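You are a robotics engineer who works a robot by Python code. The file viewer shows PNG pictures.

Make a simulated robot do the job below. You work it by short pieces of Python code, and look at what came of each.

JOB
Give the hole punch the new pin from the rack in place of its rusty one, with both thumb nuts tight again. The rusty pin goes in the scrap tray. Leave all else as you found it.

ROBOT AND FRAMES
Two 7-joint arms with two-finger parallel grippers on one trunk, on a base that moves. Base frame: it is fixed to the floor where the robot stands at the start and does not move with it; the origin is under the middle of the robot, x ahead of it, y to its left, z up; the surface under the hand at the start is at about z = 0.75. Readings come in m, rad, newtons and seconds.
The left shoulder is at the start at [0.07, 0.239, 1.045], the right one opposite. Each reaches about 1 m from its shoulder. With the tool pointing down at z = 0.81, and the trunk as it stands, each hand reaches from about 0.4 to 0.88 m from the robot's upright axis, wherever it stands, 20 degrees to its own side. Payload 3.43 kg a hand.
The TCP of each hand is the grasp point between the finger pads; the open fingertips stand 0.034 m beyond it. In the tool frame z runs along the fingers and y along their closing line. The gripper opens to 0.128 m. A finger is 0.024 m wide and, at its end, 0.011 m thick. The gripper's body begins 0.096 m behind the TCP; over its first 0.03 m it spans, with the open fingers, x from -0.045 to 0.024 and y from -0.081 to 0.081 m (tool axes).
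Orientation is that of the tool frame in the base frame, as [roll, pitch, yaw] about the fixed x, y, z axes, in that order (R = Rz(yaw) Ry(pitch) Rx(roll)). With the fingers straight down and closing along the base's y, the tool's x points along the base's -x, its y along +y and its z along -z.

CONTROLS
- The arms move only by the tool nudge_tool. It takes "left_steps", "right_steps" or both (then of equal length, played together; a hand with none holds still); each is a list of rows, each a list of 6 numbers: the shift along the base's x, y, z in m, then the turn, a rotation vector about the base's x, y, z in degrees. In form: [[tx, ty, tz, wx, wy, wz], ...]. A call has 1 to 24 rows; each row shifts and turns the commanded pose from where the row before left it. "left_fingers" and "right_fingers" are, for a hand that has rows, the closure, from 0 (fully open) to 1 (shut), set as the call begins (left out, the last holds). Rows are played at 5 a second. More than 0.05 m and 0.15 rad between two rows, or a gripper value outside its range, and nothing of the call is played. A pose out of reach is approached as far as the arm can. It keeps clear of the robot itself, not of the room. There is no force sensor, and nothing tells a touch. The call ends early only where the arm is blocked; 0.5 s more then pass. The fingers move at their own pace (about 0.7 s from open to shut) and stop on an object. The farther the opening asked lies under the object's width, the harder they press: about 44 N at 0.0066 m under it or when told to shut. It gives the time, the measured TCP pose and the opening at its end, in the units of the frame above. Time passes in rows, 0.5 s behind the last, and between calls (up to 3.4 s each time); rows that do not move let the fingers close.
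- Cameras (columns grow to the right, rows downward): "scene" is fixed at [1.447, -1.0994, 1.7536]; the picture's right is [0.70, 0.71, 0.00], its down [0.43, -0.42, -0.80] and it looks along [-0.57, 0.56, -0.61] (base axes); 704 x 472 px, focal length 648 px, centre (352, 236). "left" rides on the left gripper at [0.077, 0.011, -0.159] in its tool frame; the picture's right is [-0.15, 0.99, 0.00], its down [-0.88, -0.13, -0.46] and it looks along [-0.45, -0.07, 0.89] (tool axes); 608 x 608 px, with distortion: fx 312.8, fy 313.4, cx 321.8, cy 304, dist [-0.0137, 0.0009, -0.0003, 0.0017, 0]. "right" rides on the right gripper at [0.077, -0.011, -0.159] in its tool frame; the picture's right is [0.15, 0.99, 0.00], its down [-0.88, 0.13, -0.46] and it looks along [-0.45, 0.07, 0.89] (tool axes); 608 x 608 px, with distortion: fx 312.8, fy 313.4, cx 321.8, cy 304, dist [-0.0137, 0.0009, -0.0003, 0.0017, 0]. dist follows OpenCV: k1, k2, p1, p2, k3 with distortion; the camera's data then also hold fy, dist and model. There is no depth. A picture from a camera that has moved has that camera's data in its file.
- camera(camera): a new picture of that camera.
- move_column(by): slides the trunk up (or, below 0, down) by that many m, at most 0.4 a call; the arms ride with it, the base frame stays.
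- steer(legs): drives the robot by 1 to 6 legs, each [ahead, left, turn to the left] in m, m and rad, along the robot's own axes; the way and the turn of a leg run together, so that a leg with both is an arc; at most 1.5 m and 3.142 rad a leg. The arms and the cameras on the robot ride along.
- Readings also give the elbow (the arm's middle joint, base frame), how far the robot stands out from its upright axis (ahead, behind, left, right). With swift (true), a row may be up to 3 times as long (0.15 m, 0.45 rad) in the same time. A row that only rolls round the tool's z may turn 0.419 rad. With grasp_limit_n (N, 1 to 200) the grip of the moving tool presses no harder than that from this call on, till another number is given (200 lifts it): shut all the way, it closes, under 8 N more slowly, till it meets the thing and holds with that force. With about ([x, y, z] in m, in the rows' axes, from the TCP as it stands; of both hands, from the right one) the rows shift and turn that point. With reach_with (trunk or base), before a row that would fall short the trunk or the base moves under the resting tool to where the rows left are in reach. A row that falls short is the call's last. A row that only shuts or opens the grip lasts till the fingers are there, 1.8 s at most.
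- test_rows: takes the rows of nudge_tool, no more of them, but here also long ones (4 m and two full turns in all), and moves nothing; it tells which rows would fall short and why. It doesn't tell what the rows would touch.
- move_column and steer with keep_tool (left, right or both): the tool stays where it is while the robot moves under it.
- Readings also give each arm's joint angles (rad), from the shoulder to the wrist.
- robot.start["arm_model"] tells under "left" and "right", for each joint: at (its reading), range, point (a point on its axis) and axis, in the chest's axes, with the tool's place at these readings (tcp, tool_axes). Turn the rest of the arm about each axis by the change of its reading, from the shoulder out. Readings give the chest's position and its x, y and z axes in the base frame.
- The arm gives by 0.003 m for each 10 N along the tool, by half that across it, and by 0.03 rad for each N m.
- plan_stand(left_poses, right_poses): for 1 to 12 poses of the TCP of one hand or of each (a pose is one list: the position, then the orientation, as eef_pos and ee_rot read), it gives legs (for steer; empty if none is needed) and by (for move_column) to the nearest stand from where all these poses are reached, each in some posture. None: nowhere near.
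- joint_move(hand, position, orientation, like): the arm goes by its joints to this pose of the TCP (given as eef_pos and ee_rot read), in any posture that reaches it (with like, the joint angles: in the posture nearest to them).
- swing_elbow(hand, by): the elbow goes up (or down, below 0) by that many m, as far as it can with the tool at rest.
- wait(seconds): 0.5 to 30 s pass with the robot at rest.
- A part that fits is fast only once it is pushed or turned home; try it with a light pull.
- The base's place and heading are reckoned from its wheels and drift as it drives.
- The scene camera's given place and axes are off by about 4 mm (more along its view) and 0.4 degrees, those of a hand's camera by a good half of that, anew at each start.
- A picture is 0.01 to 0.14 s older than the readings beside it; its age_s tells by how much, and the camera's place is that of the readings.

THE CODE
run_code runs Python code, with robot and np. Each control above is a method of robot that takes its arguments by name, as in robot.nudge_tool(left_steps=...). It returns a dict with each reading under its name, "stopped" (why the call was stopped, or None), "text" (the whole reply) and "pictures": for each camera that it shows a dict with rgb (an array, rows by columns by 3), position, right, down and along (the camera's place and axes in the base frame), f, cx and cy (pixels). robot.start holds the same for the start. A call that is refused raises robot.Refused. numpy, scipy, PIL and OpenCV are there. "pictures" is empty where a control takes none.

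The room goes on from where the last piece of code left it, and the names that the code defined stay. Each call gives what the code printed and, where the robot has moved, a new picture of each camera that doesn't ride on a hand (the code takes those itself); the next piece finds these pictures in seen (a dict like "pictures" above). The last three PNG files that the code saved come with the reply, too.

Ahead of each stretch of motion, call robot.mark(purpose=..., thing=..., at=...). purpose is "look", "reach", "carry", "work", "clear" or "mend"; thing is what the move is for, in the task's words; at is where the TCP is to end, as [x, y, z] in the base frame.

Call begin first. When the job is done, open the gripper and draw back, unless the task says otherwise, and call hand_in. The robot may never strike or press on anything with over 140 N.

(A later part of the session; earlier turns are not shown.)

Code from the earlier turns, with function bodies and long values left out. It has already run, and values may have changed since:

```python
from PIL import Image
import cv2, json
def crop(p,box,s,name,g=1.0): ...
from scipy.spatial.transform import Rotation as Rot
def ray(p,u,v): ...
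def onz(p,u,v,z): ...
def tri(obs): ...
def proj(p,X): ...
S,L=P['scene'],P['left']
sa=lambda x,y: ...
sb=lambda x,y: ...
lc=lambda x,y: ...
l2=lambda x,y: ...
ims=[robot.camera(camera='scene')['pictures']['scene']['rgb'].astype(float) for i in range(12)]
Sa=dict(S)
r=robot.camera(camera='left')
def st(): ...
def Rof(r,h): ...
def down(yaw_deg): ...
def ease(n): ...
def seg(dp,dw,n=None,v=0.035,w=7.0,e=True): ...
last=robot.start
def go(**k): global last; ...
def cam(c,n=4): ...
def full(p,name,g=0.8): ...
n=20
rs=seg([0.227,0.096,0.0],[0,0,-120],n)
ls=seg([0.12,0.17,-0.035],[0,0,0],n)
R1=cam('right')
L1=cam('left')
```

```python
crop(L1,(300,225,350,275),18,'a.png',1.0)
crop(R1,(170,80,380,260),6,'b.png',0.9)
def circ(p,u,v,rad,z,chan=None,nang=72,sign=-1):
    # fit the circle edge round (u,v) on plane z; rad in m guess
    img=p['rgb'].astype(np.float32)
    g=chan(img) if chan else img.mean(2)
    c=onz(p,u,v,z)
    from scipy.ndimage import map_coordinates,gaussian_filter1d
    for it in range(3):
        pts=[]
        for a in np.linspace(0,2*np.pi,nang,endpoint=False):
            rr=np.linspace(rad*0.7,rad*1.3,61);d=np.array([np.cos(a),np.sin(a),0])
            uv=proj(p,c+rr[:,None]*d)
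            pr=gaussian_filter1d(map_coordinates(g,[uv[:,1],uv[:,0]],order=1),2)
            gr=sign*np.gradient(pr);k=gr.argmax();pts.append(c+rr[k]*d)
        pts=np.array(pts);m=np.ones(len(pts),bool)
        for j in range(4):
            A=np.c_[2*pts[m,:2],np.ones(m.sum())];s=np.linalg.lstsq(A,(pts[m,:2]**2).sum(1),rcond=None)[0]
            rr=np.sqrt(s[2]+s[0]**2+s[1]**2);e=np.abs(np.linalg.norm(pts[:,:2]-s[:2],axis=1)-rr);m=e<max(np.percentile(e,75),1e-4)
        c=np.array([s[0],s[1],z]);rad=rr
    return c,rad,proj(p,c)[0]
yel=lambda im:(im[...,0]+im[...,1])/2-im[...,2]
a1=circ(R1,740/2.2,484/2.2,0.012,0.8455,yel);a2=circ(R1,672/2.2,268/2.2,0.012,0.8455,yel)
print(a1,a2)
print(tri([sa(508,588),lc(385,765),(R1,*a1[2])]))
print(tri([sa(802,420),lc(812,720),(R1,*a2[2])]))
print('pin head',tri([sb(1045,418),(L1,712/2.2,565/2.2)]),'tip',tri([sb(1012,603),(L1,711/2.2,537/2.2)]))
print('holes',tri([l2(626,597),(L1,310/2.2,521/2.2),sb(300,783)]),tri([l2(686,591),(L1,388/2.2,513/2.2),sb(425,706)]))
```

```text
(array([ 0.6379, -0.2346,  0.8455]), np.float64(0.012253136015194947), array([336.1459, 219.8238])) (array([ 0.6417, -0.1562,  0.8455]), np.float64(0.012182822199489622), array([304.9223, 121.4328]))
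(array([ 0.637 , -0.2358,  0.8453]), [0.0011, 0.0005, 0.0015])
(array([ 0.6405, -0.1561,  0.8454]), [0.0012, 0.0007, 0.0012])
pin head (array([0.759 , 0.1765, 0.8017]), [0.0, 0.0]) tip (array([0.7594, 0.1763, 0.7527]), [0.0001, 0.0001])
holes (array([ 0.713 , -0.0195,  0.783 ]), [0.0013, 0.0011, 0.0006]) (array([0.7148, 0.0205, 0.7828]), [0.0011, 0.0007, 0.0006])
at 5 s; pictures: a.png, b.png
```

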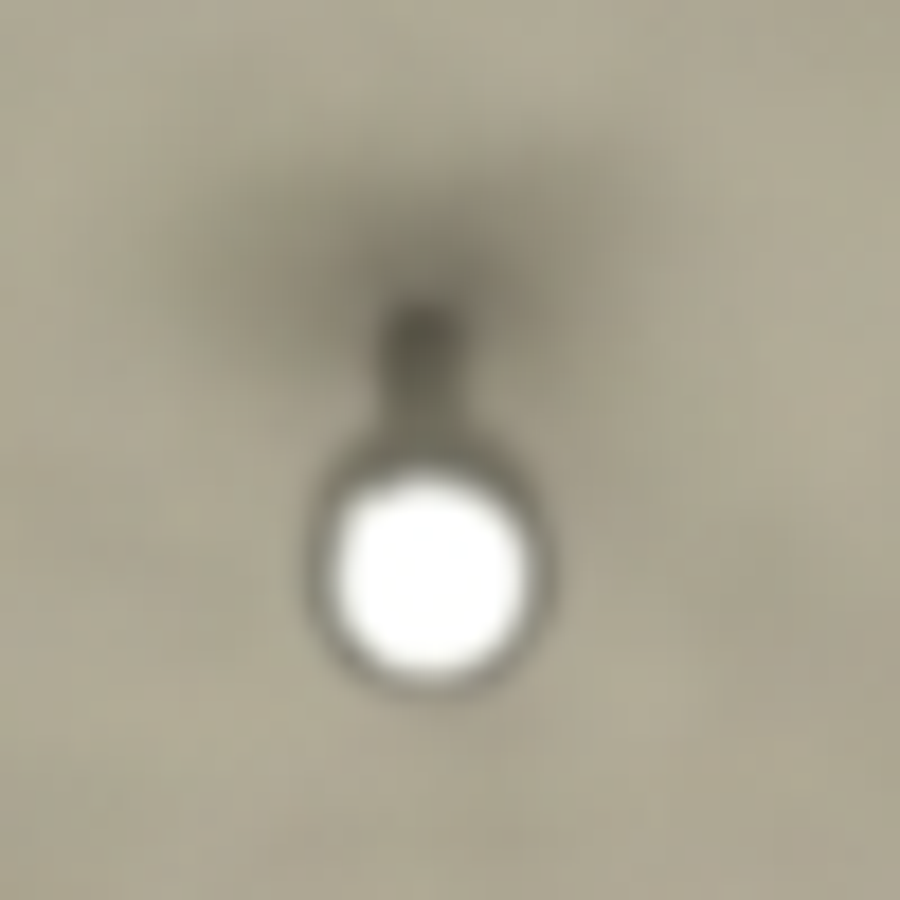

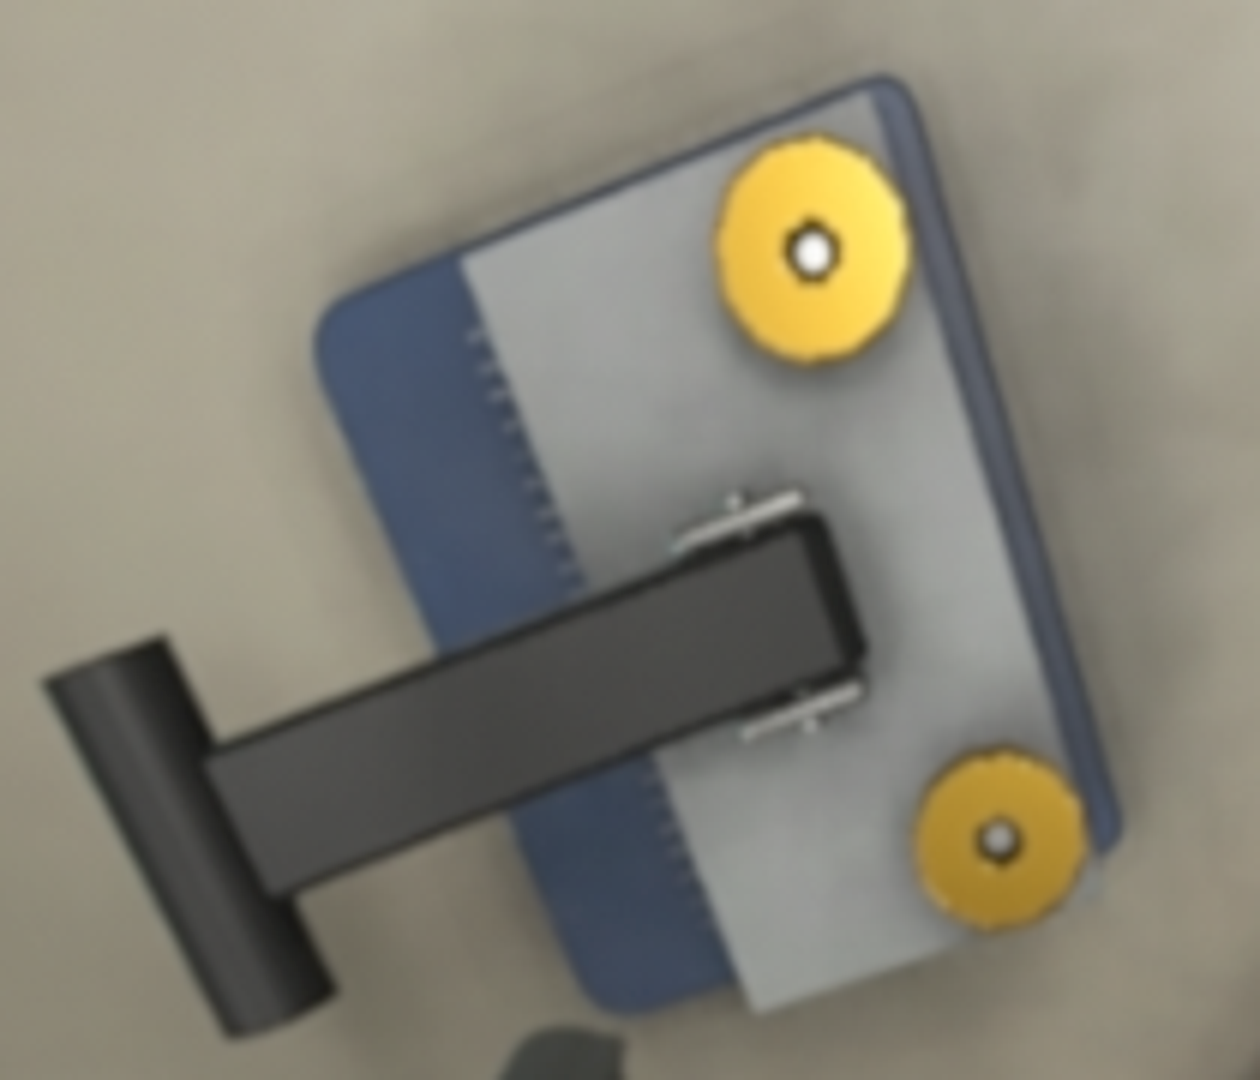

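```python
rb=lambda x,y:(R1,170+x/6,80+y/6)
for q in [(860,688),(745,735),(810,730),(800,497),(672,548),(865,655),(818,515)]: print(q,onz(*rb(*q),0.845))
for q in [(462,260),(757,1012),(868,92)]: print('plate',onz(*rb(*q),0.8305))
robot.mark(purpose='reach',thing='right thumb nut',at=[0.6375,-0.2355,0.90])
cur=np.array(last['right_eef_pos'])
rs=seg(np.array([0.6375,-0.2355,0.90])-cur,[0,0,0],21)
for q in rs:q[5]=-168/21
go(right_steps=rs,right_fingers=0.72)
R2=cam('right');full(R2,'a.png')
```

```text
(860, 688) [ 0.6274 -0.208   0.845 ]
(745, 735) [ 0.6098 -0.2078  0.845 ]
(810, 730) [ 0.6187 -0.2106  0.845 ]
(800, 497) [ 0.6292 -0.1824  0.845 ]
(672, 548) [ 0.6105 -0.1817  0.845 ]
(865, 655) [ 0.6297 -0.2042  0.845 ]
(818, 515) [ 0.6306 -0.1853  0.845 ]
plate [ 0.5974 -0.1388  0.8305]
plate [ 0.5924 -0.249   0.8305]
plate [ 0.6553 -0.1416  0.8305]
t 10.0 stopped None
right [ 0.6368 -0.2349  0.9007] [ 3.138  0.    -1.883] 0.0357 [ 1.838  0.695 -1.723  1.655 -1.365  1.574  2.829]
at 10 s; pictures: scene, a.png
```

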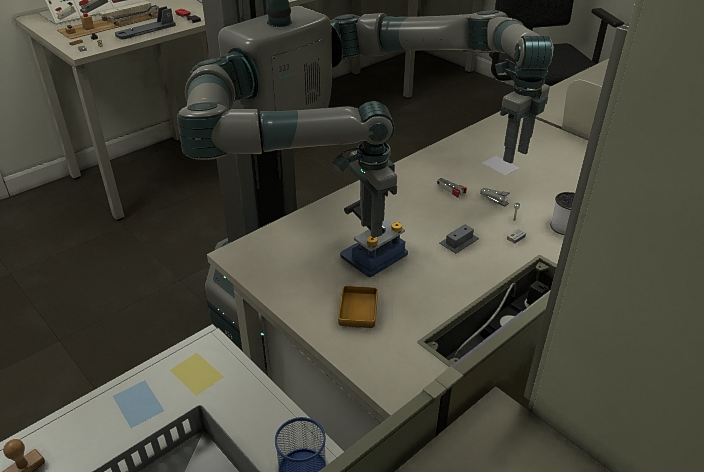

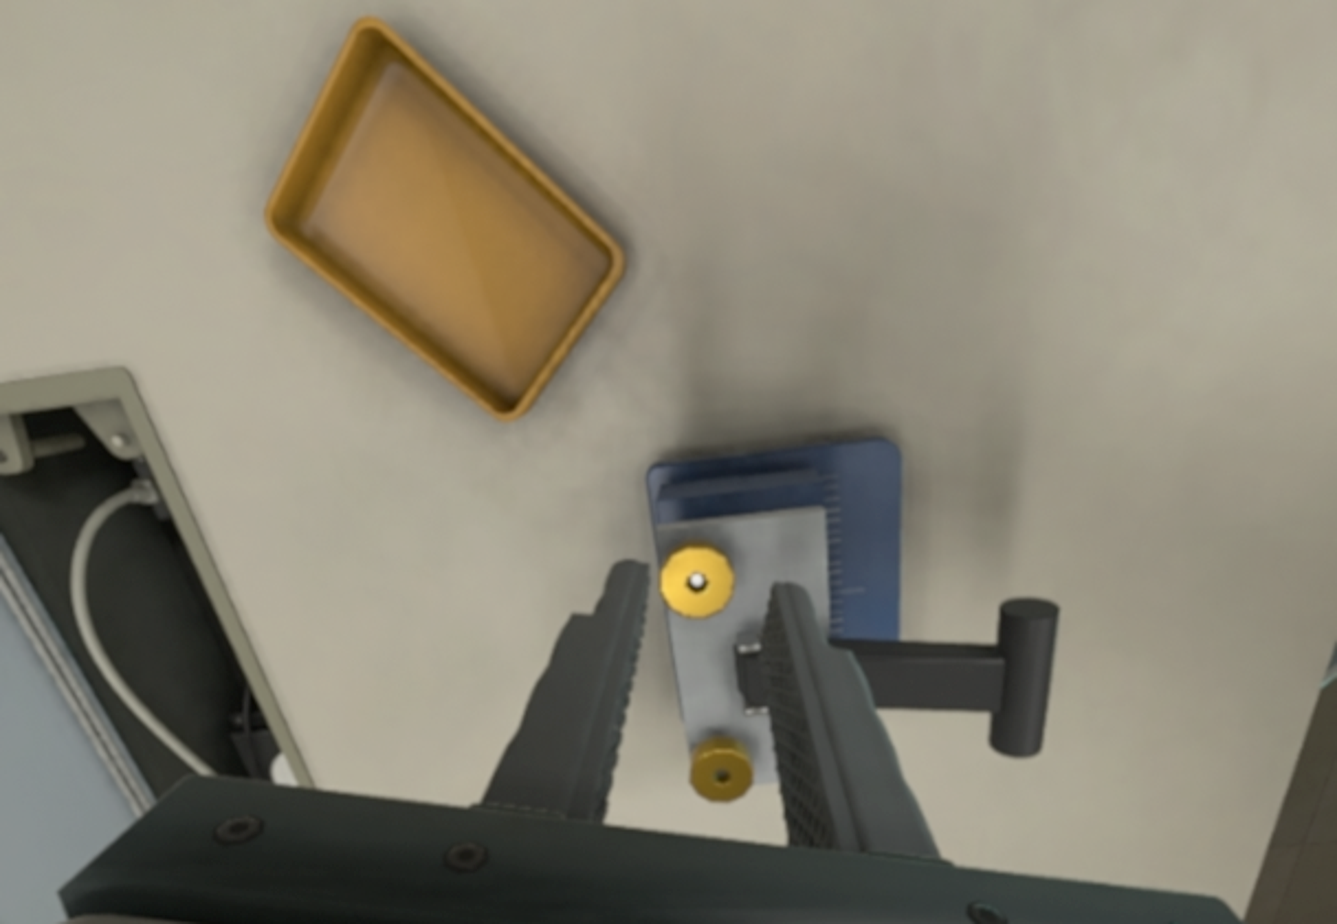

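```python
crop(R2,(265,220,385,375),8,'a.png',0.8)
b1=circ(R2,697/2.2,581/2.2,0.012,0.8455,yel);b2=circ(R2,722/2.2,776/2.2,0.012,0.8455,yel)
print(b1,b2)
print(tri([(R1,*a1[2]),(R2,*b1[2])]))
print(tri([(R1,*a2[2]),(R2,*b2[2])]))
def toolpt(p,x): return p['tcp']+p['R'].apply(x)
for p in [R1,R2]:
    print('cam in tool',p['R'].inv().apply(np.array(p['position'])-p['tcp']))
o=R2['open']/2
for x in [(0.012,-o,0.034),(0.012,o,0.034),(-0.012,-o,0.034),(-0.012,o,0.034),(0,0,0.034)]:
    print(x,(proj(R2,toolpt(R2,x))[0]-[265,220]+0.5)*8)
```

```text
(array([ 0.6403, -0.2347,  0.8455]), np.float64(0.012055565774215106), array([316.552, 264.396])) (array([ 0.6442, -0.1576,  0.8455]), np.float64(0.012154863313696791), array([327.7166, 351.5038]))
(array([ 0.6391, -0.2347,  0.846 ]), [0.0012, 0.0012])
(array([ 0.643 , -0.1563,  0.844 ]), [0.0014, 0.0014])
cam in tool [ 0.077  -0.0114 -0.1607]
cam in tool [ 0.0762 -0.0111 -0.1593]
(0.012, -0.01785, 0.034) [257.9733 270.3605]
(0.012, 0.01785, 0.034) [695.5094 332.6093]
(-0.012, -0.01785, 0.034) [226.37   541.5545]
(-0.012, 0.01785, 0.034) [642.1589 597.7988]
(0, 0, 0.034) [456.0668 439.2059]
at 10 s; pictures: a.png
```

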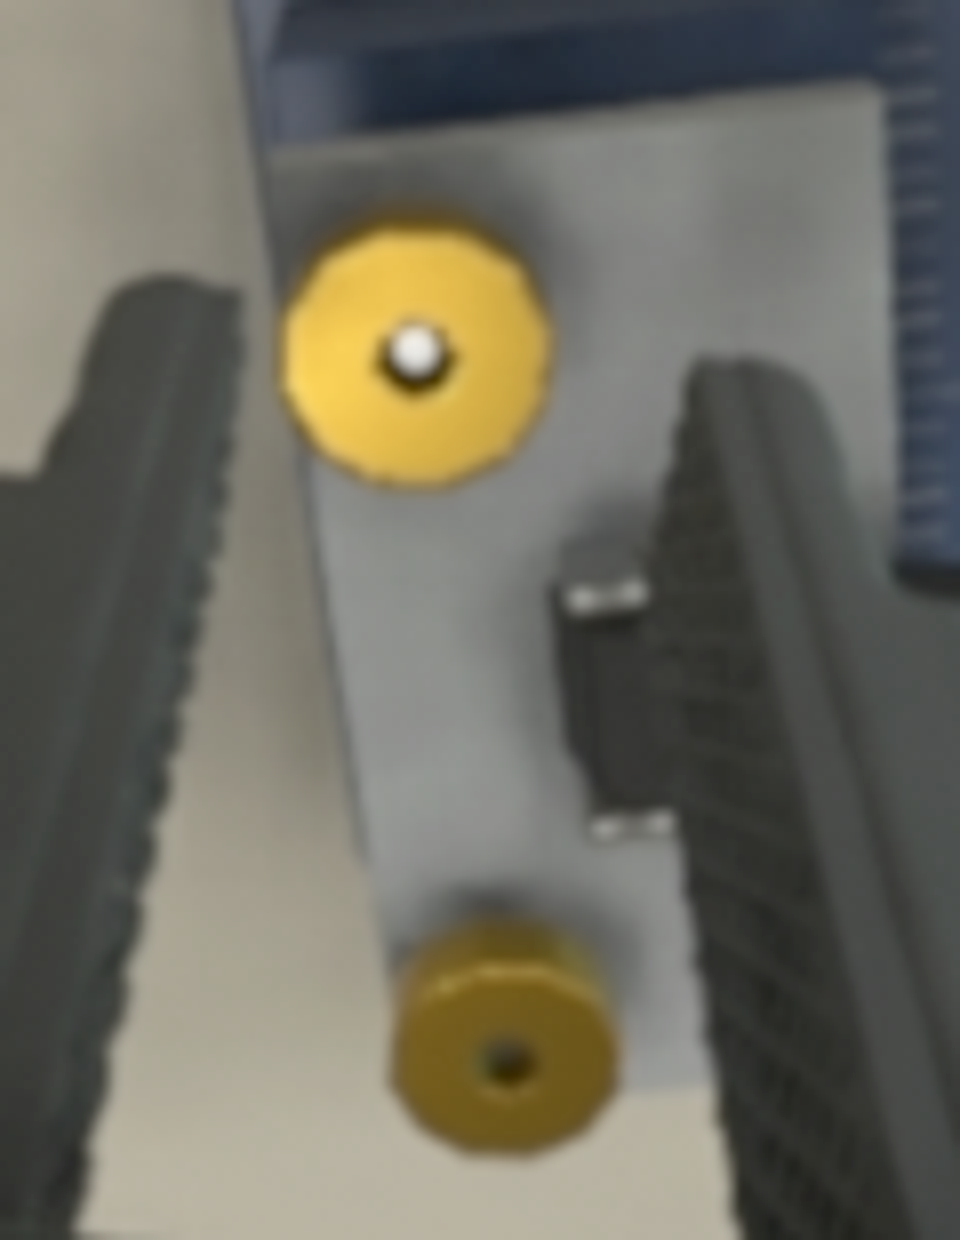

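```python
print('cheek',tri([rb(858,688),(R2,265+572/8,220+600/8)]))
NR=np.array([0.639,-0.2347]);
def tcp_from_cam(p,h='right'):
    # tool pose from the camera's own data
    s=1 if h=='right' else -1
    C=np.array([p['right'],p['down'],p['along']]).T
    return np.array(p['position'])-p['R'].apply([0.077,-0.011*s,-0.159])
print(tcp_from_cam(R2))
robot.mark(purpose='reach',thing='right thumb nut',at=[0.639,-0.2347,0.8685])
cur=np.array(last['right_eef_pos'])
go(right_steps=seg(np.r_[NR,0.8685]-cur,[0,0,0],4))
R3=cam('right')
robot.mark(purpose='work',thing='right thumb nut',at=[0.639,-0.2347,0.8685])
go(right_steps=[[0]*6],right_fingers=1.0,grasp_limit_n=30)
R4=cam('right');S4=cam('scene')
crop(R3,(245,220,425,400),6,'a.png',0.8);crop(R4,(245,220,425,400),6,'b.png',0.8);crop(S4,(330,190,420,285),10,'c.png',0.7)
```

```text
cheek (array([ 0.6284, -0.208 ,  0.8457]), [0.0012, 0.0012])
[ 0.6371 -0.2342  0.901 ]
t 11.2 stopped None
right [ 0.6382 -0.2343  0.8685] [ 3.138 -0.003 -1.882] 0.0357 [ 1.791  0.695 -1.738  1.662 -1.405  1.531  2.831]
t 11.9 stopped None
right [ 0.6386 -0.234   0.8684] [ 3.138 -0.003 -1.882] 0.0228 [ 1.791  0.693 -1.737  1.66  -1.405  1.531  2.831]
at 12 s; pictures: scene, a.png, b.png, c.png
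```

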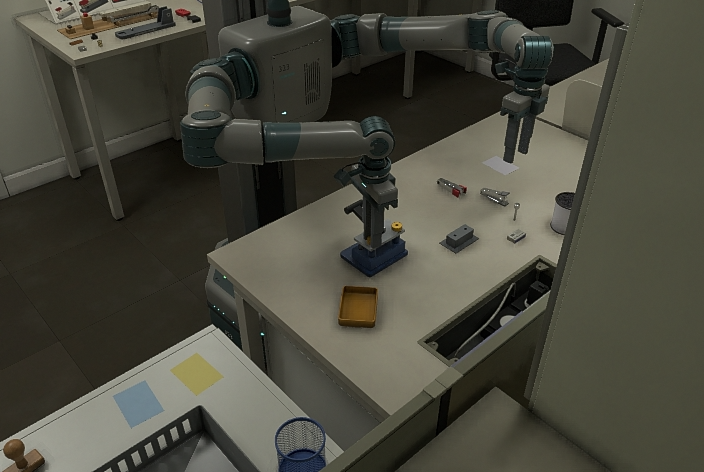

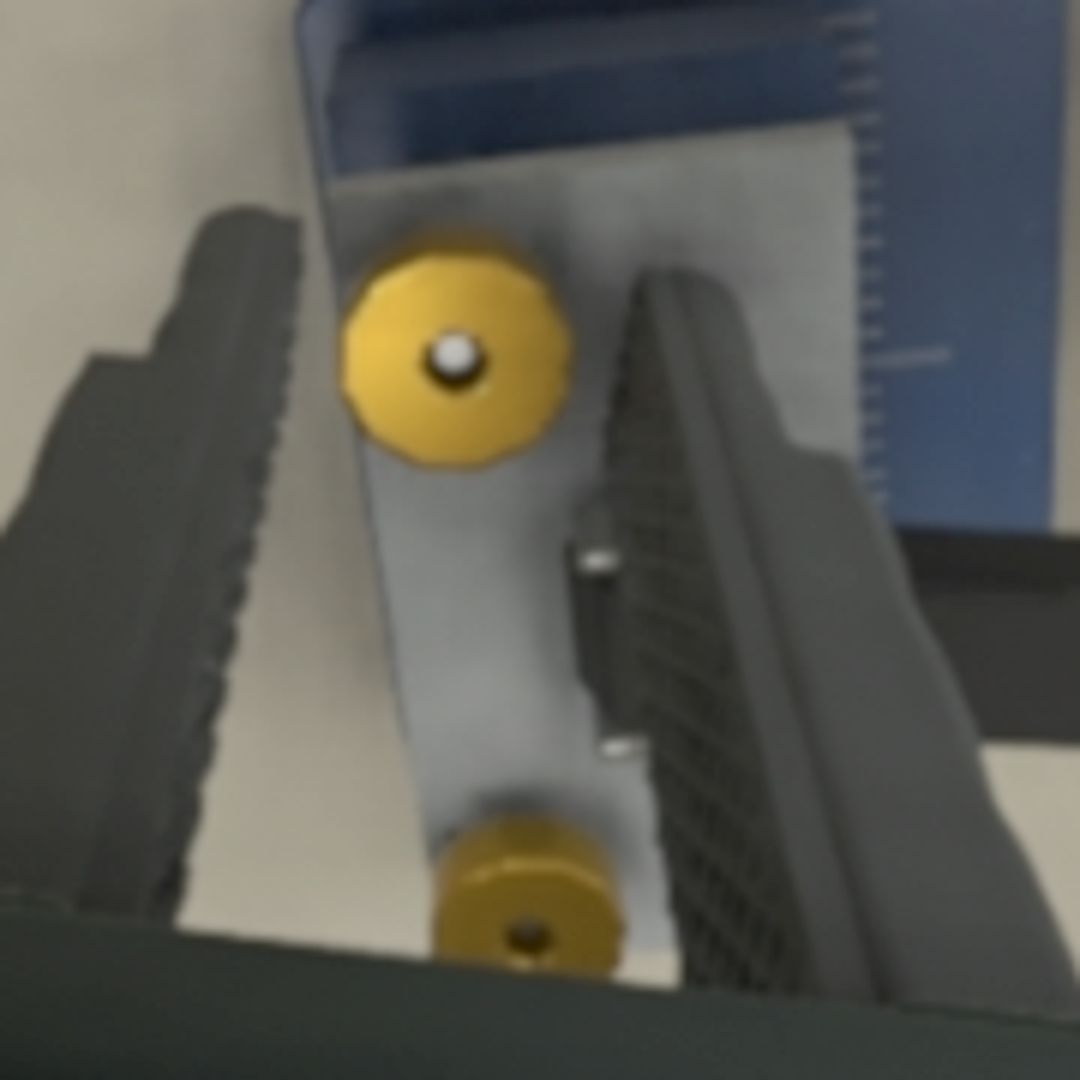

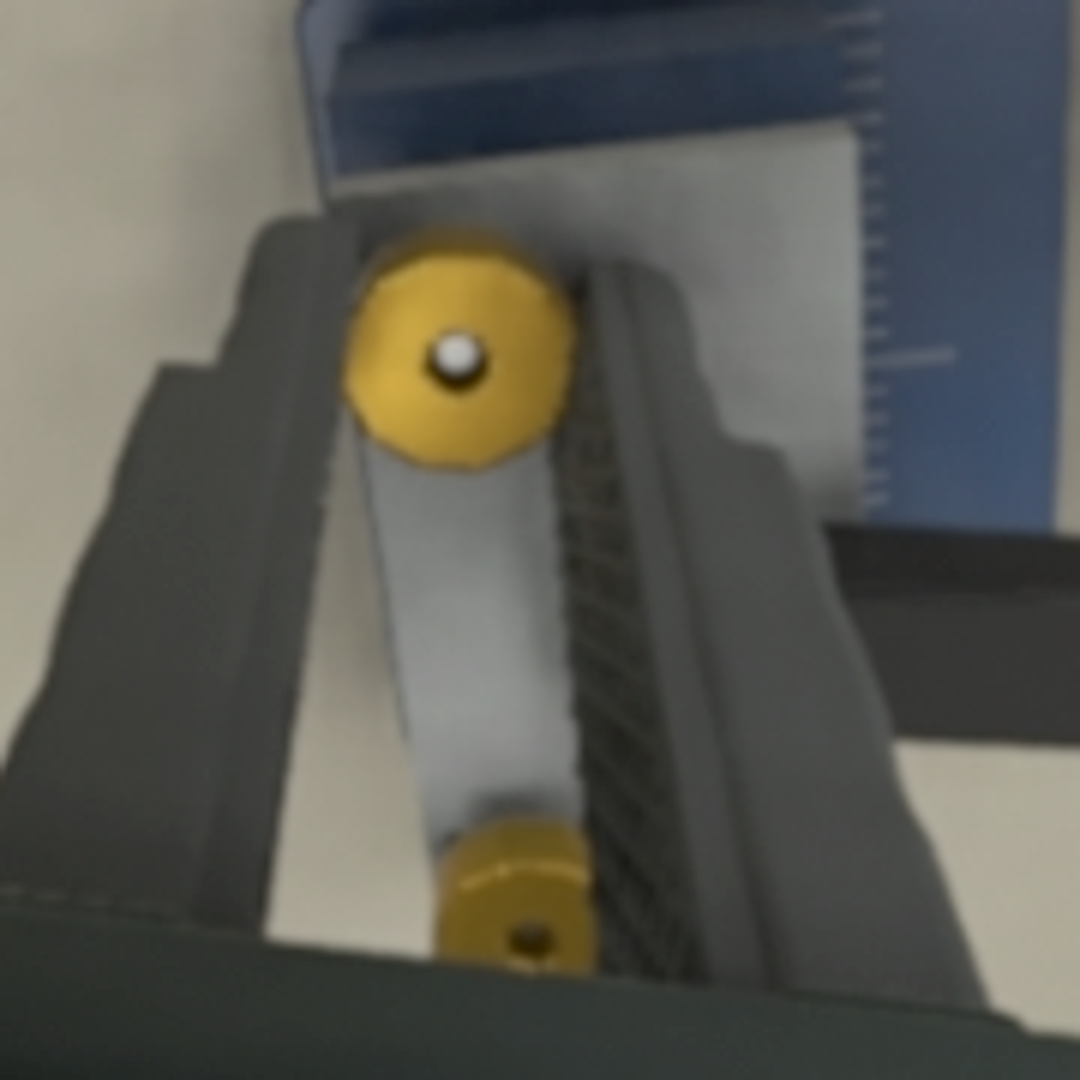

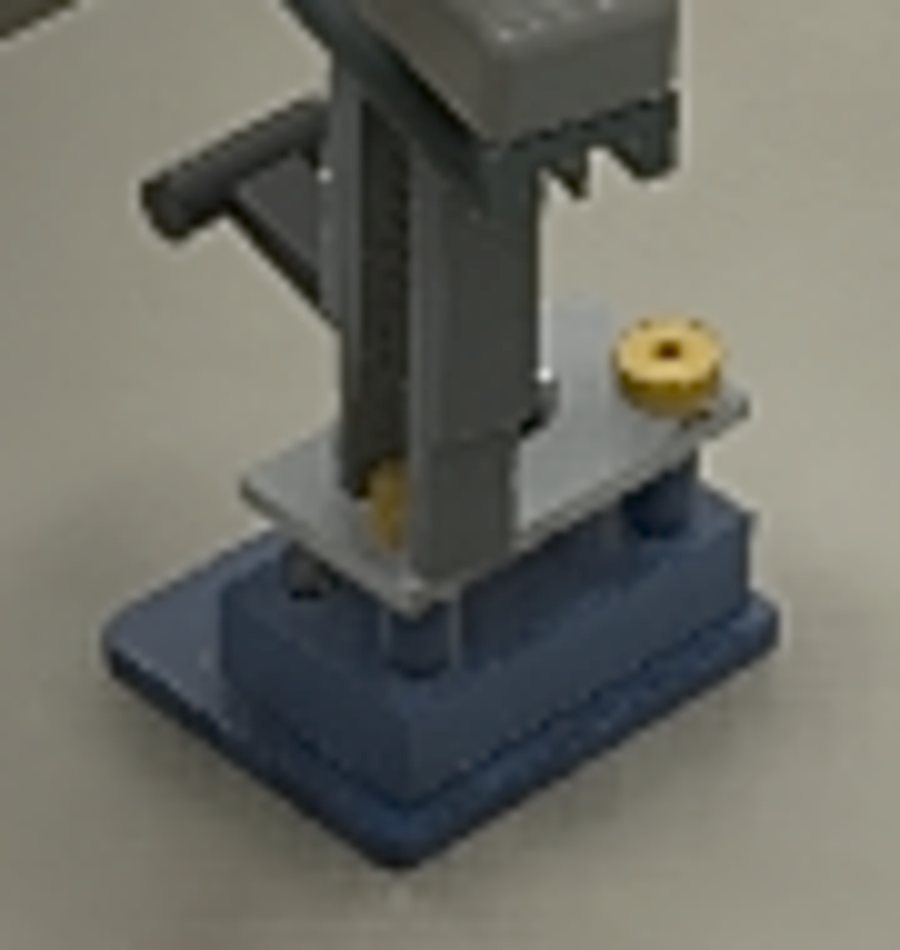

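```python
def roll(deg,dz=0,step=22,dxy=(0,0)):
    n=int(np.ceil(abs(deg)/step))
    return [[dxy[0]/n,dxy[1]/n,dz/n,0,0,deg/n] for i in range(n)]
go(right_steps=roll(24,step=8))
R5=cam('right');S5=cam('scene')
crop(R5,(245,220,425,400),6,'b.png',0.8);crop(S5,(330,190,420,285),10,'c.png',0.7)
def rect(p,z,c,half=0.06,px=0.00012,g=0.8):
    n=int(2*half/px);t=(np.arange(n)-n/2+0.5)*px
    # top view: picture up = +x, picture left = +y
    X=np.stack([c[0]-np.repeat(t,n),c[1]-np.tile(t,n),np.full(n*n,z)],1)
    Xc=X-np.array(p['position']);cc=np.stack([Xc@np.array(p['right']),Xc@np.array(p['down']),Xc@np.array(p['along'])],1)
    x,y=cc[:,0]/cc[:,2],cc[:,1]/cc[:,2]
    if 'dist' in p:
        k1,k2,p1,p2,k3=p['dist'];r2=x*x+y*y;f=1+k1*r2+k2*r2*r2
        x,y=x*f+2*p1*x*y+p2*(r2+2*x*x),y*f+p1*(r2+2*y*y)+2*p2*x*y
    u=(p['cx']+p['f']*x).reshape(n,n).astype(np.float32);v=(p['cy']+p.get('fy',p['f'])*y).reshape(n,n).astype(np.float32)
    im=cv2.remap(p['rgb'],u,v,cv2.INTER_CUBIC)
    return ((im/255.)**g*255).astype(np.uint8)
def save(a,name): Image.fromarray(a).save(name)
save(np.hstack([rect(p,0.8305,(0.62,-0.23),0.06,0.0002) for p in (R4,R5)]),'a.png')
```

```text
t 13.1 stopped None
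right [ 0.6384 -0.234   0.8685] [ 3.138 -0.003 -1.468] 0.0228 [ 1.773  0.695 -1.709  1.662 -1.419  1.55   2.423]
at 13 s; pictures: scene, b.png, c.png, a.png
```

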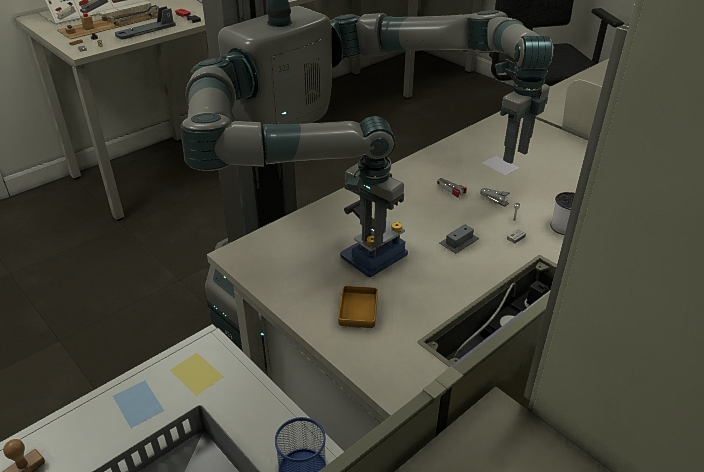

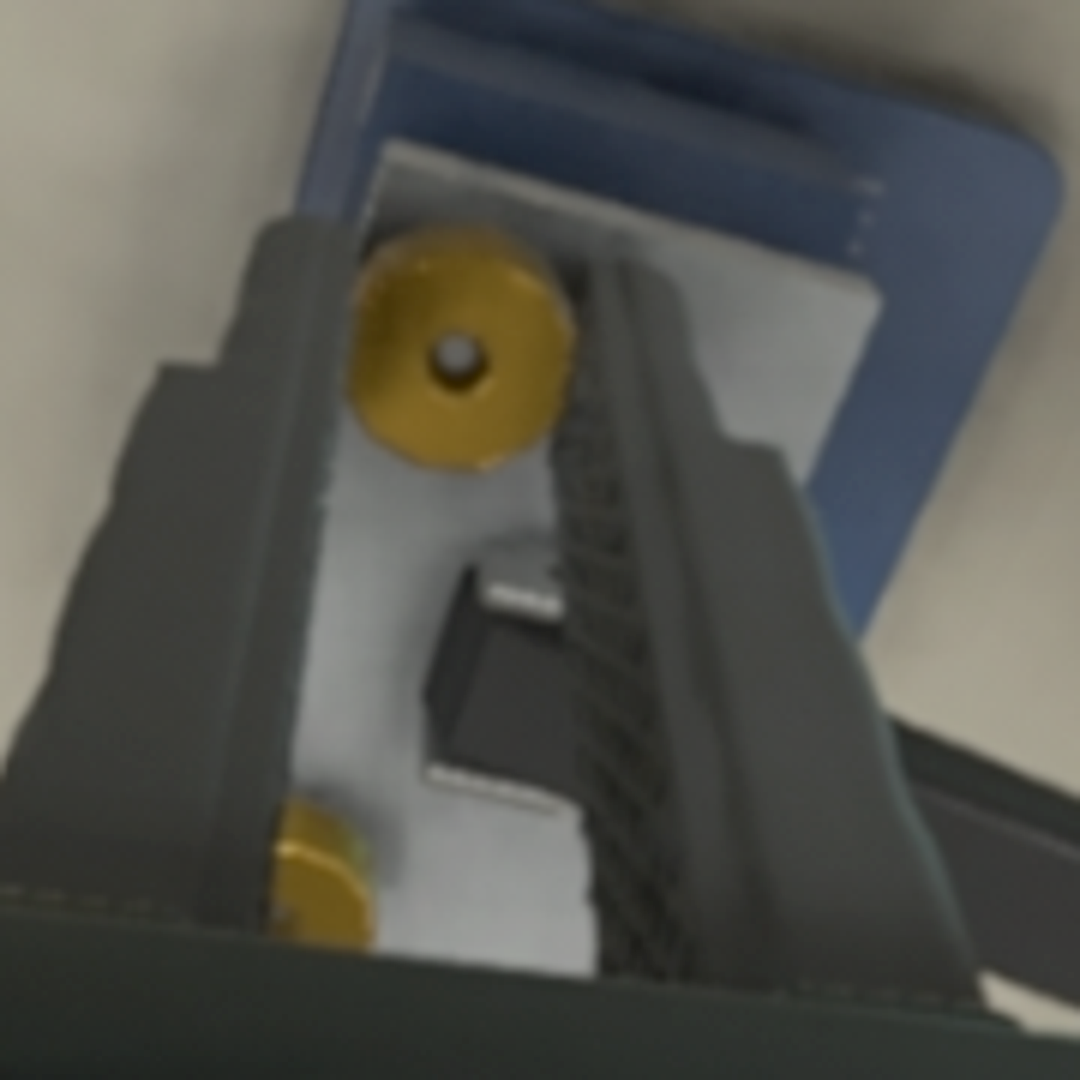

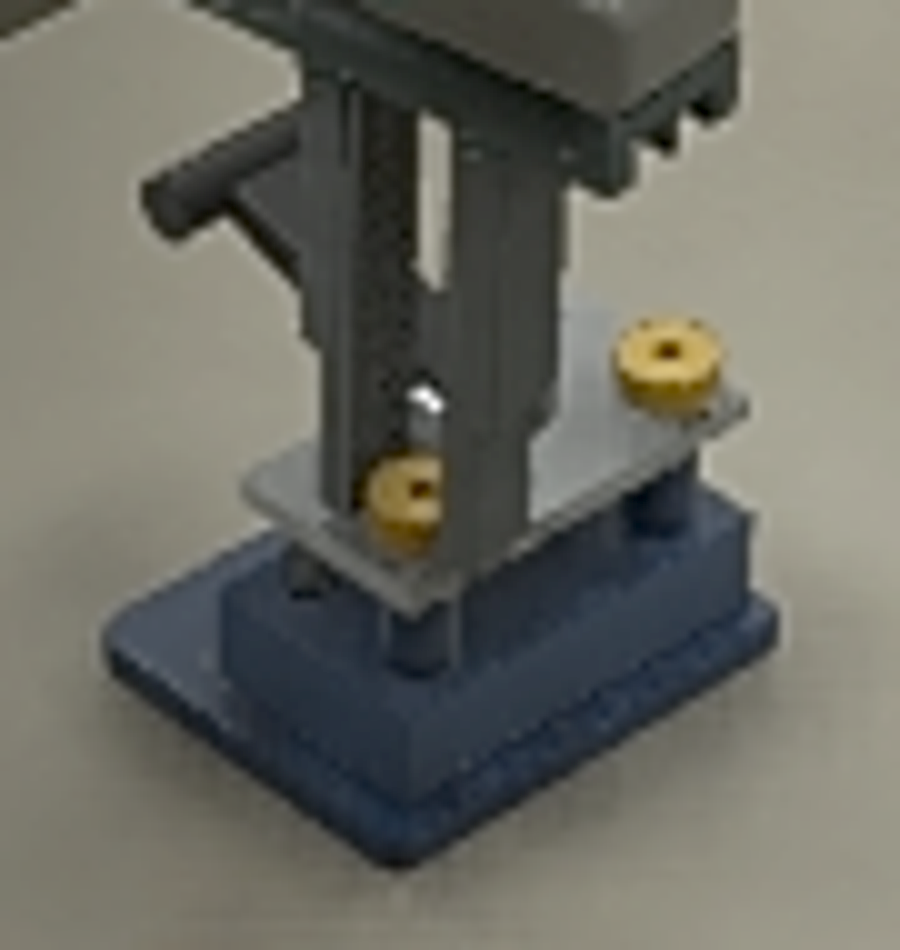

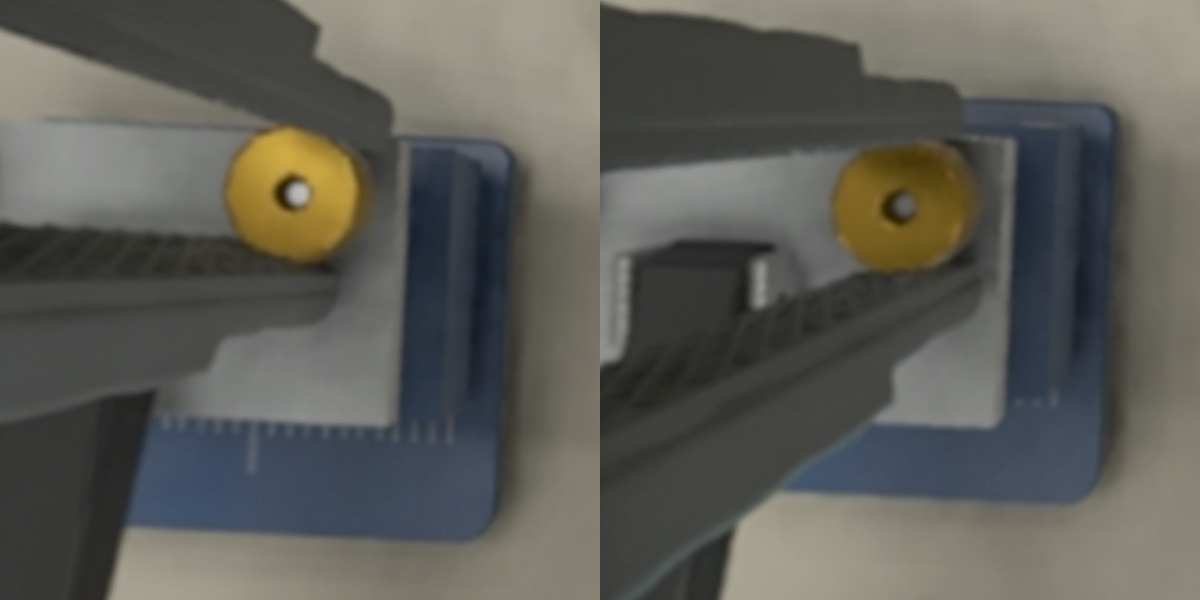

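```python
go(right_steps=roll(302,dz=0.0015))
R6=cam('right');S6=cam('scene')
crop(R6,(245,220,425,400),6,'b.png',0.8);crop(S6,(330,190,420,285),10,'c.png',0.7)
print(last['text'])
for p in (R4,R5,R6):
    print(circ(p,245+458/6,220+358/6,0.012,0.8455,yel), p['position'])
```

```text
t 16.4 stopped None
right [ 0.639  -0.2344  0.8692] [ 3.138  0.005 -2.481] 0.023 [ 1.649  0.705 -1.524  1.665 -1.503  1.656 -2.838]
time: 16.4
left_eef_pos: [0.7319, 0.1808, 0.9621]
left_ee_rot: [3.138, -0.004, -3.14]
left_opening: 0.0518
left_joint angles: [1.77, 0.421, -1.501, 1.169, 1.677, -1.78, 0.766]
left_elbow: [0.4675, 0.3866, 1.1265]
right_eef_pos: [0.639, -0.2344, 0.8692]
right_ee_rot: [3.138, 0.005, -2.481]
right_opening: 0.023
right_joint angles: [1.649, 0.705, -1.524, 1.665, -1.503, 1.656, -2.838]
right_elbow: [0.4164, -0.4938, 1.0749]
right joints allow a turn about the tool's z of: [5.76, 0.0]
trunk travel left (down, up): [-0.525, 0.415]
robot x, y, heading: [-0.0001, -0.0013, -0.001]
stands out: [0.787, 0.299, 0.461, 0.567]
chest position: [0.0056, 0.0007, 1.0463]
chest axes: [[1.0, 0.0001, -0.0053], [-0.0001, 1.0, 0.0001], [0.0053, -0.0001, 1.0]]
(array([ 0.6402, -0.2346,  0.8455]), np.float64(0.012049171091302466), array([320.9697, 280.161 ])) [ 0.6279 -0.3102  1.028 ]
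(array([ 0.6402, -0.236 ,  0.8455]), np.float64(0.012207377831385053), array([320.6776, 279.7963])) [ 0.659  -0.3092  1.0274]
(array([ 0.6405, -0.2349,  0.8455]), np.float64(0.012005235561629813), array([320.7847, 280.2121])) [ 0.5868 -0.2911  1.0281]
at 16 s; pictures: scene, b.png, c.png
```

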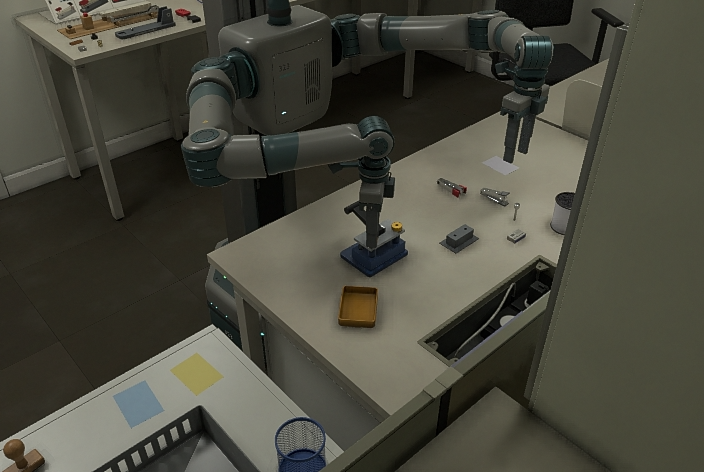

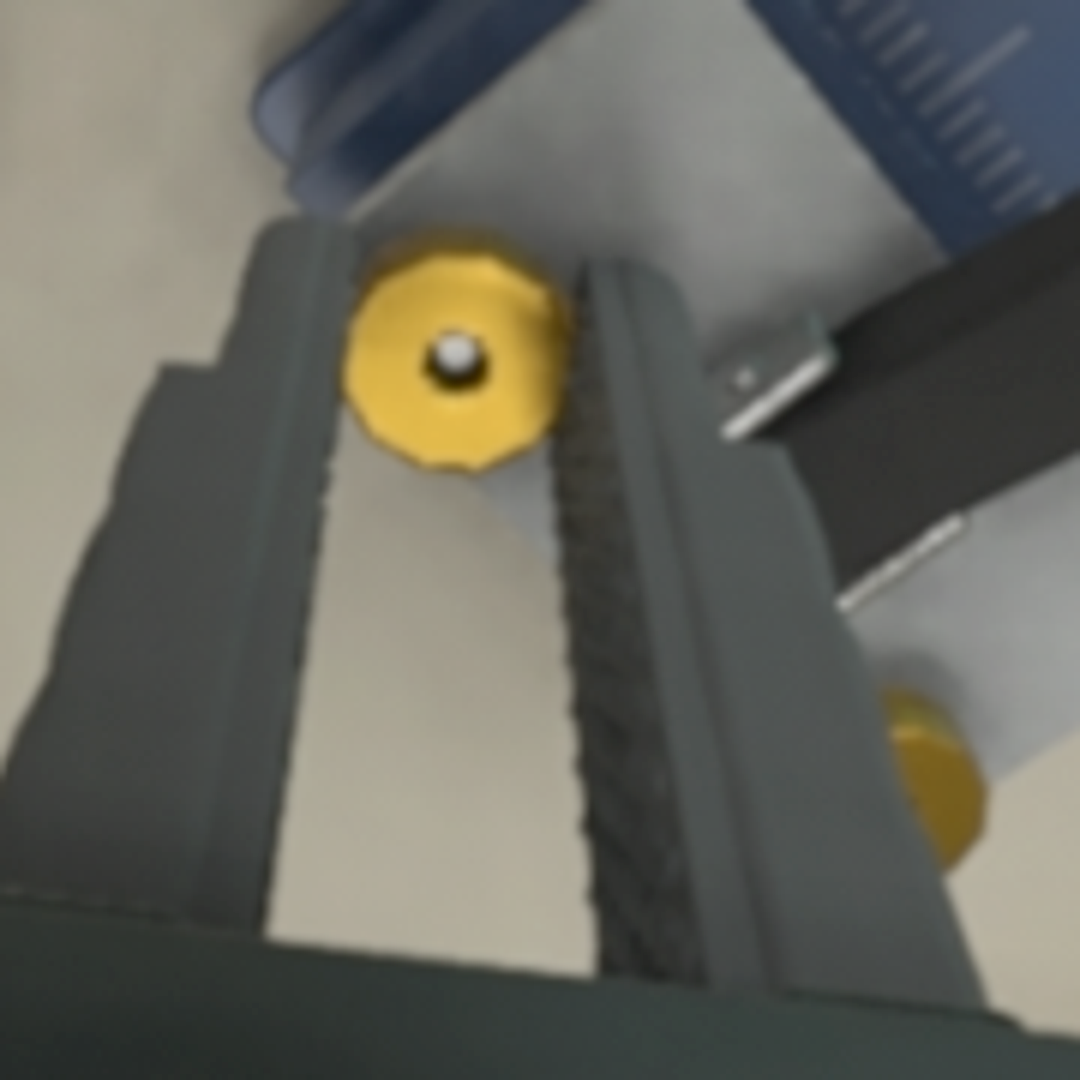

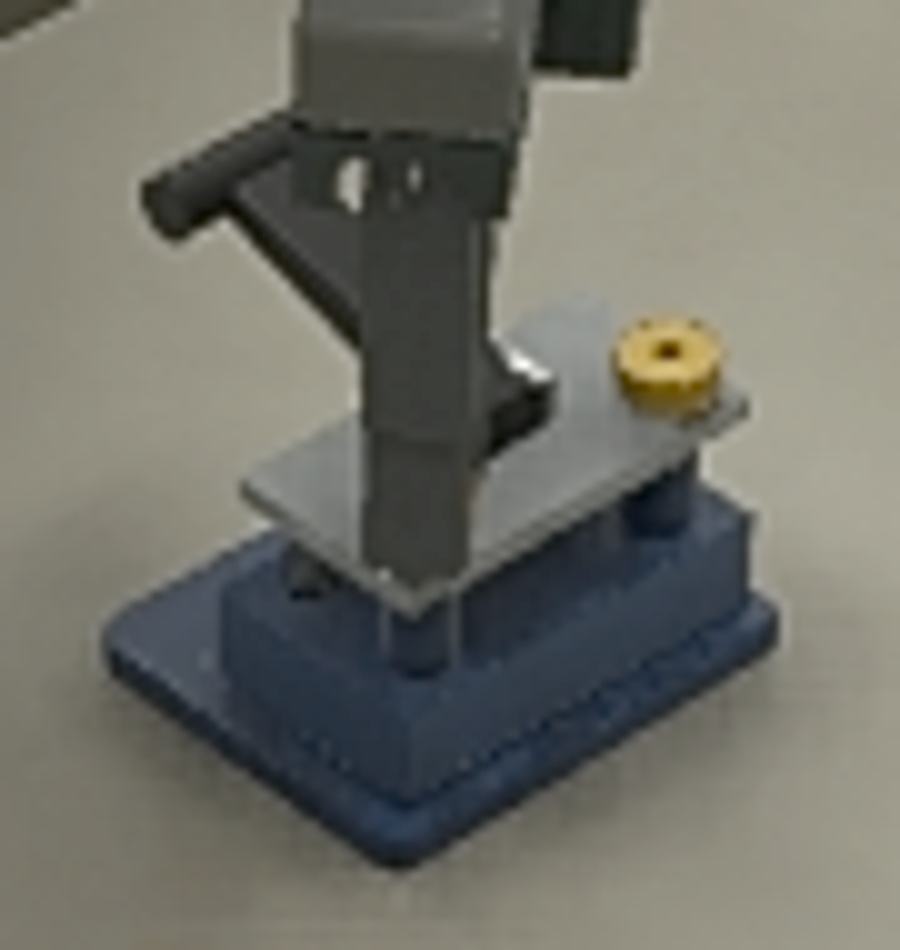

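```python
go(right_steps=[[0,0,0.002,0,0,0]])
R7=cam('right');S7=cam('scene')
print(R7['position'],circ(R7,245+458/6,220+358/6,0.012,0.8455,yel))
def pair(ps,box,s,name,g=0.8):
    out=[]
    for p in ps:
        im=Image.fromarray(p['rgb']).crop(box);im=im.resize((int(im.width*s),int(im.height*s)),Image.BICUBIC)
        out.append(((np.asarray(im)/255.)**g*255).astype(np.uint8))
    save(np.hstack(out),name)
pair([R6,R7],(280,235,370,325),8,'a.png')
pair([S6,S7],(335,215,415,280),9,'b.png')
```

```text
t 16.8 stopped None
right [ 0.639  -0.2344  0.8692] [ 3.139  0.004 -2.479] 0.023 [ 1.651  0.705 -1.522  1.667 -1.503  1.656 -2.84 ]
[ 0.5868 -0.2912  1.0281] (array([ 0.6404, -0.2348,  0.8455]), np.float64(0.012011740400317909), array([320.8232, 280.2329]))
at 17 s; pictures: scene, a.png, b.png
```

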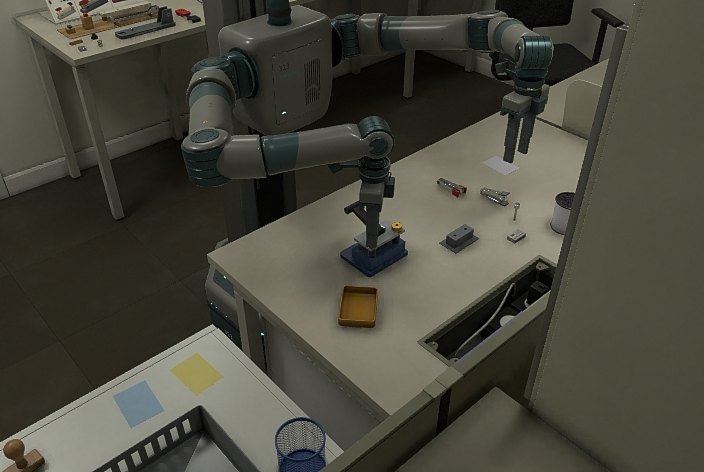

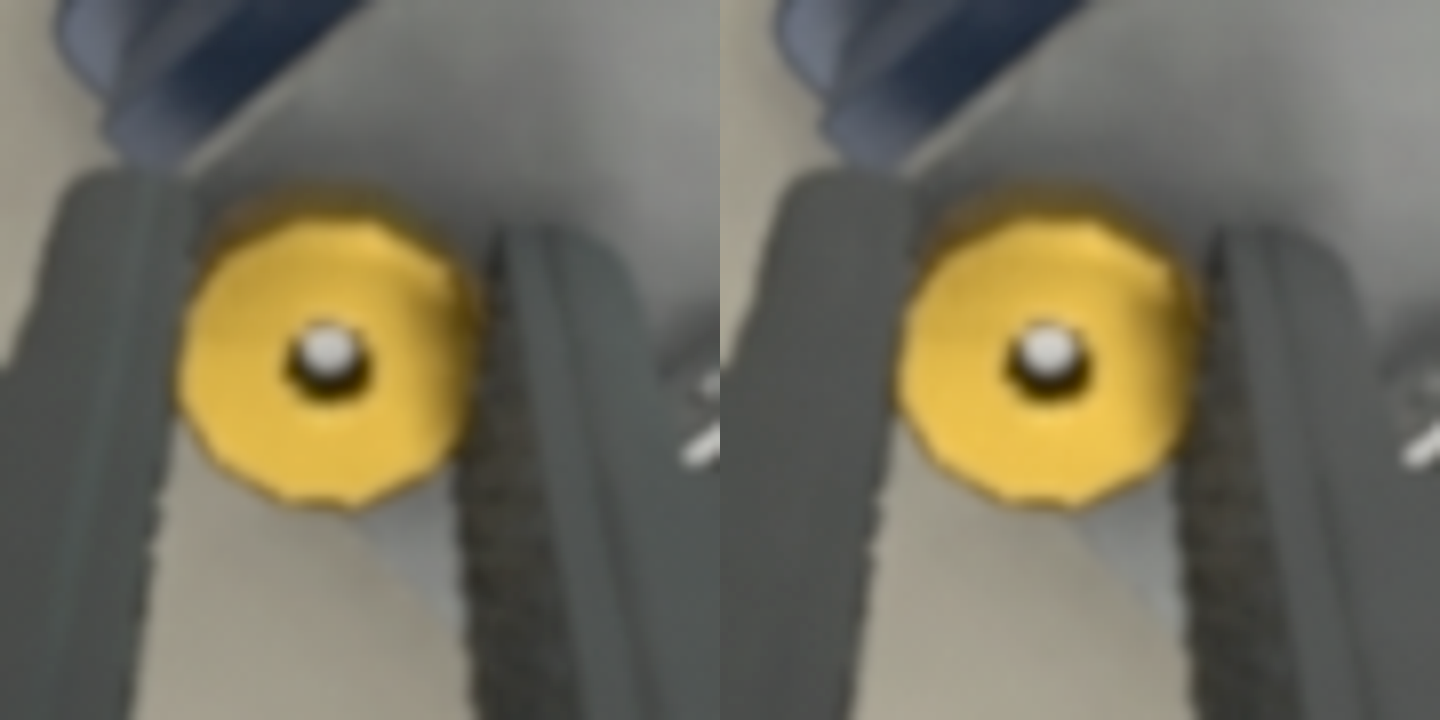

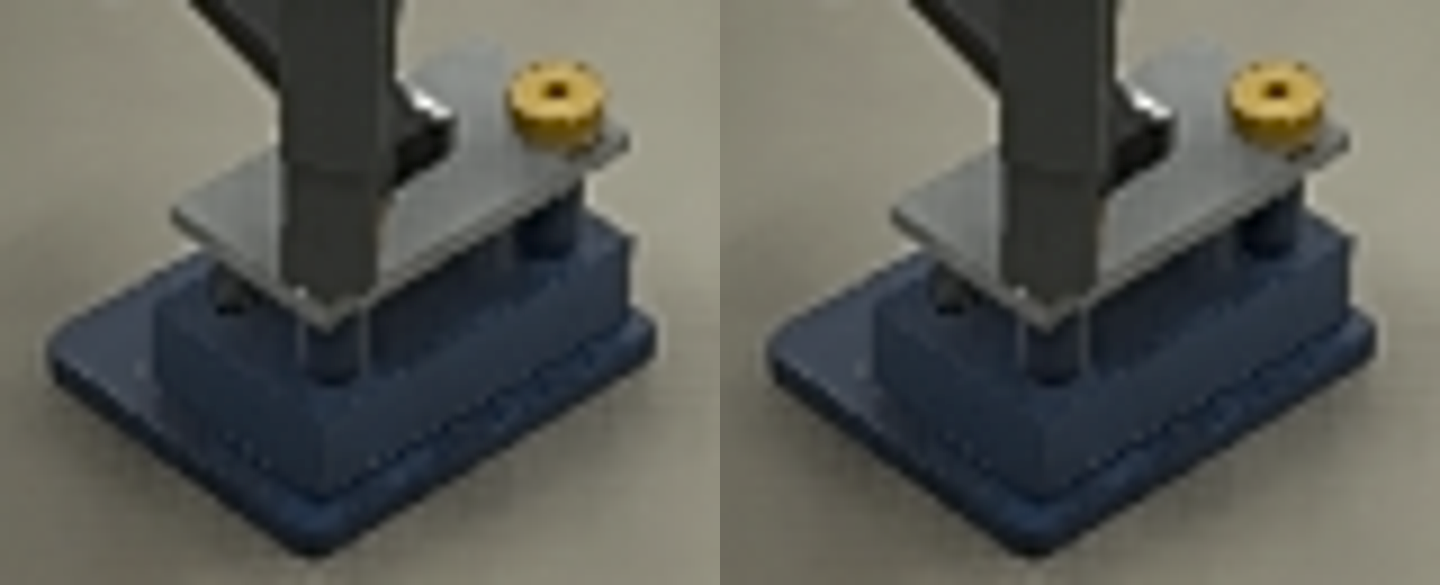

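```python
def rewind(deg,up,dn,dxy=(0,0)):
    rows=[[0,0,0,0,0,0],[0,0,up*0.7,0,0,0]]+roll(deg,step=23.5)
    rows[2][2]+=up*0.3
    rows[-1][2]-=dn*0.4
    rows[5][0]+=dxy[0];rows[5][1]+=dxy[1]
    rows.append([0,0,-dn*0.6,0,0,0])
    return rows
go(right_steps=rewind(-327,0.010,0.0125),right_fingers=0.775)
R8=cam('right')
go(right_steps=[[0]*6],right_fingers=1.0)
R9=cam('right')
pair([R8,R9],(270,235,370,335),7,'a.png')
for p in (R8,R9): print(p['position'],circ(p,245+458/6,220+358/6,0.012,0.8455,yel))
```

```text
Traceback (most recent call last):
  File "code14", line 9, in <module>
    go(right_steps=rewind(-327,0.010,0.0125),right_fingers=0.775)
    ~~^^^^^^^^^^^^^^^^^^^^^^^^^^^^^^^^^^^^^^^^^^^^^^^^^^^^^^^^^^^
  File "code6", line 5, in go
    last=robot.nudge_tool(**k)
Refused: row 3 steps farther than a row can; nothing moved
at 17 s; pictures: scene
```

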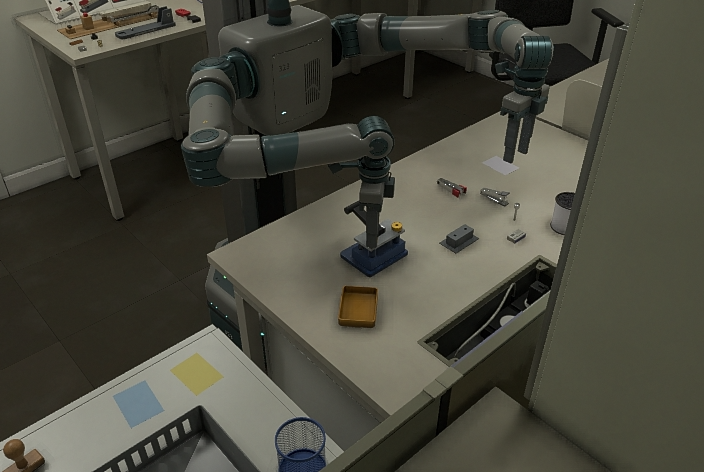

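```python
def rewind(deg,up,dn,dxy=(0,0)):
    s=np.sign(deg)
    rows=[[0,0,0,0,0,0],[0,0,up*0.7,0,0,0],[dxy[0],dxy[1],up*0.3,0,0,8*s]]+roll(deg-16*s,step=23.8)
    rows+=[[0,0,-dn*0.4,0,0,8*s],[0,0,-dn*0.6,0,0,0]]
    return rows
go(right_steps=rewind(-327,0.010,0.0125),right_fingers=0.775)
R8=cam('right')
go(right_steps=[[0]*6],right_fingers=1.0)
R9=cam('right')
pair([R8,R9],(270,235,370,335),7,'a.png')
for p in (R8,R9): print(p['position'],circ(p,245+458/6,220+358/6,0.012,0.8455,yel))
```

```text
t 21.3 stopped None
right [ 0.6382 -0.2349  0.8708] [-3.141  0.004 -1.907] 0.0294 [ 1.824  0.696 -1.78   1.669 -1.384  1.501  2.854]
t 21.9 stopped None
right [ 0.6389 -0.235   0.87  ] [ 3.14   0.005 -1.9  ] 0.0244 [ 1.824  0.695 -1.778  1.665 -1.384  1.503  2.847]
[ 0.6243 -0.3121  1.0294] (array([ 0.6405, -0.2354,  0.8455]), np.float64(0.012052191315945197), array([319.6413, 280.0949]))
[ 0.6254 -0.3115  1.0291] (array([ 0.6403, -0.2345,  0.8455]), np.float64(0.012120940667243795), array([320.6231, 280.9809]))
at 22 s; pictures: scene, a.png
```

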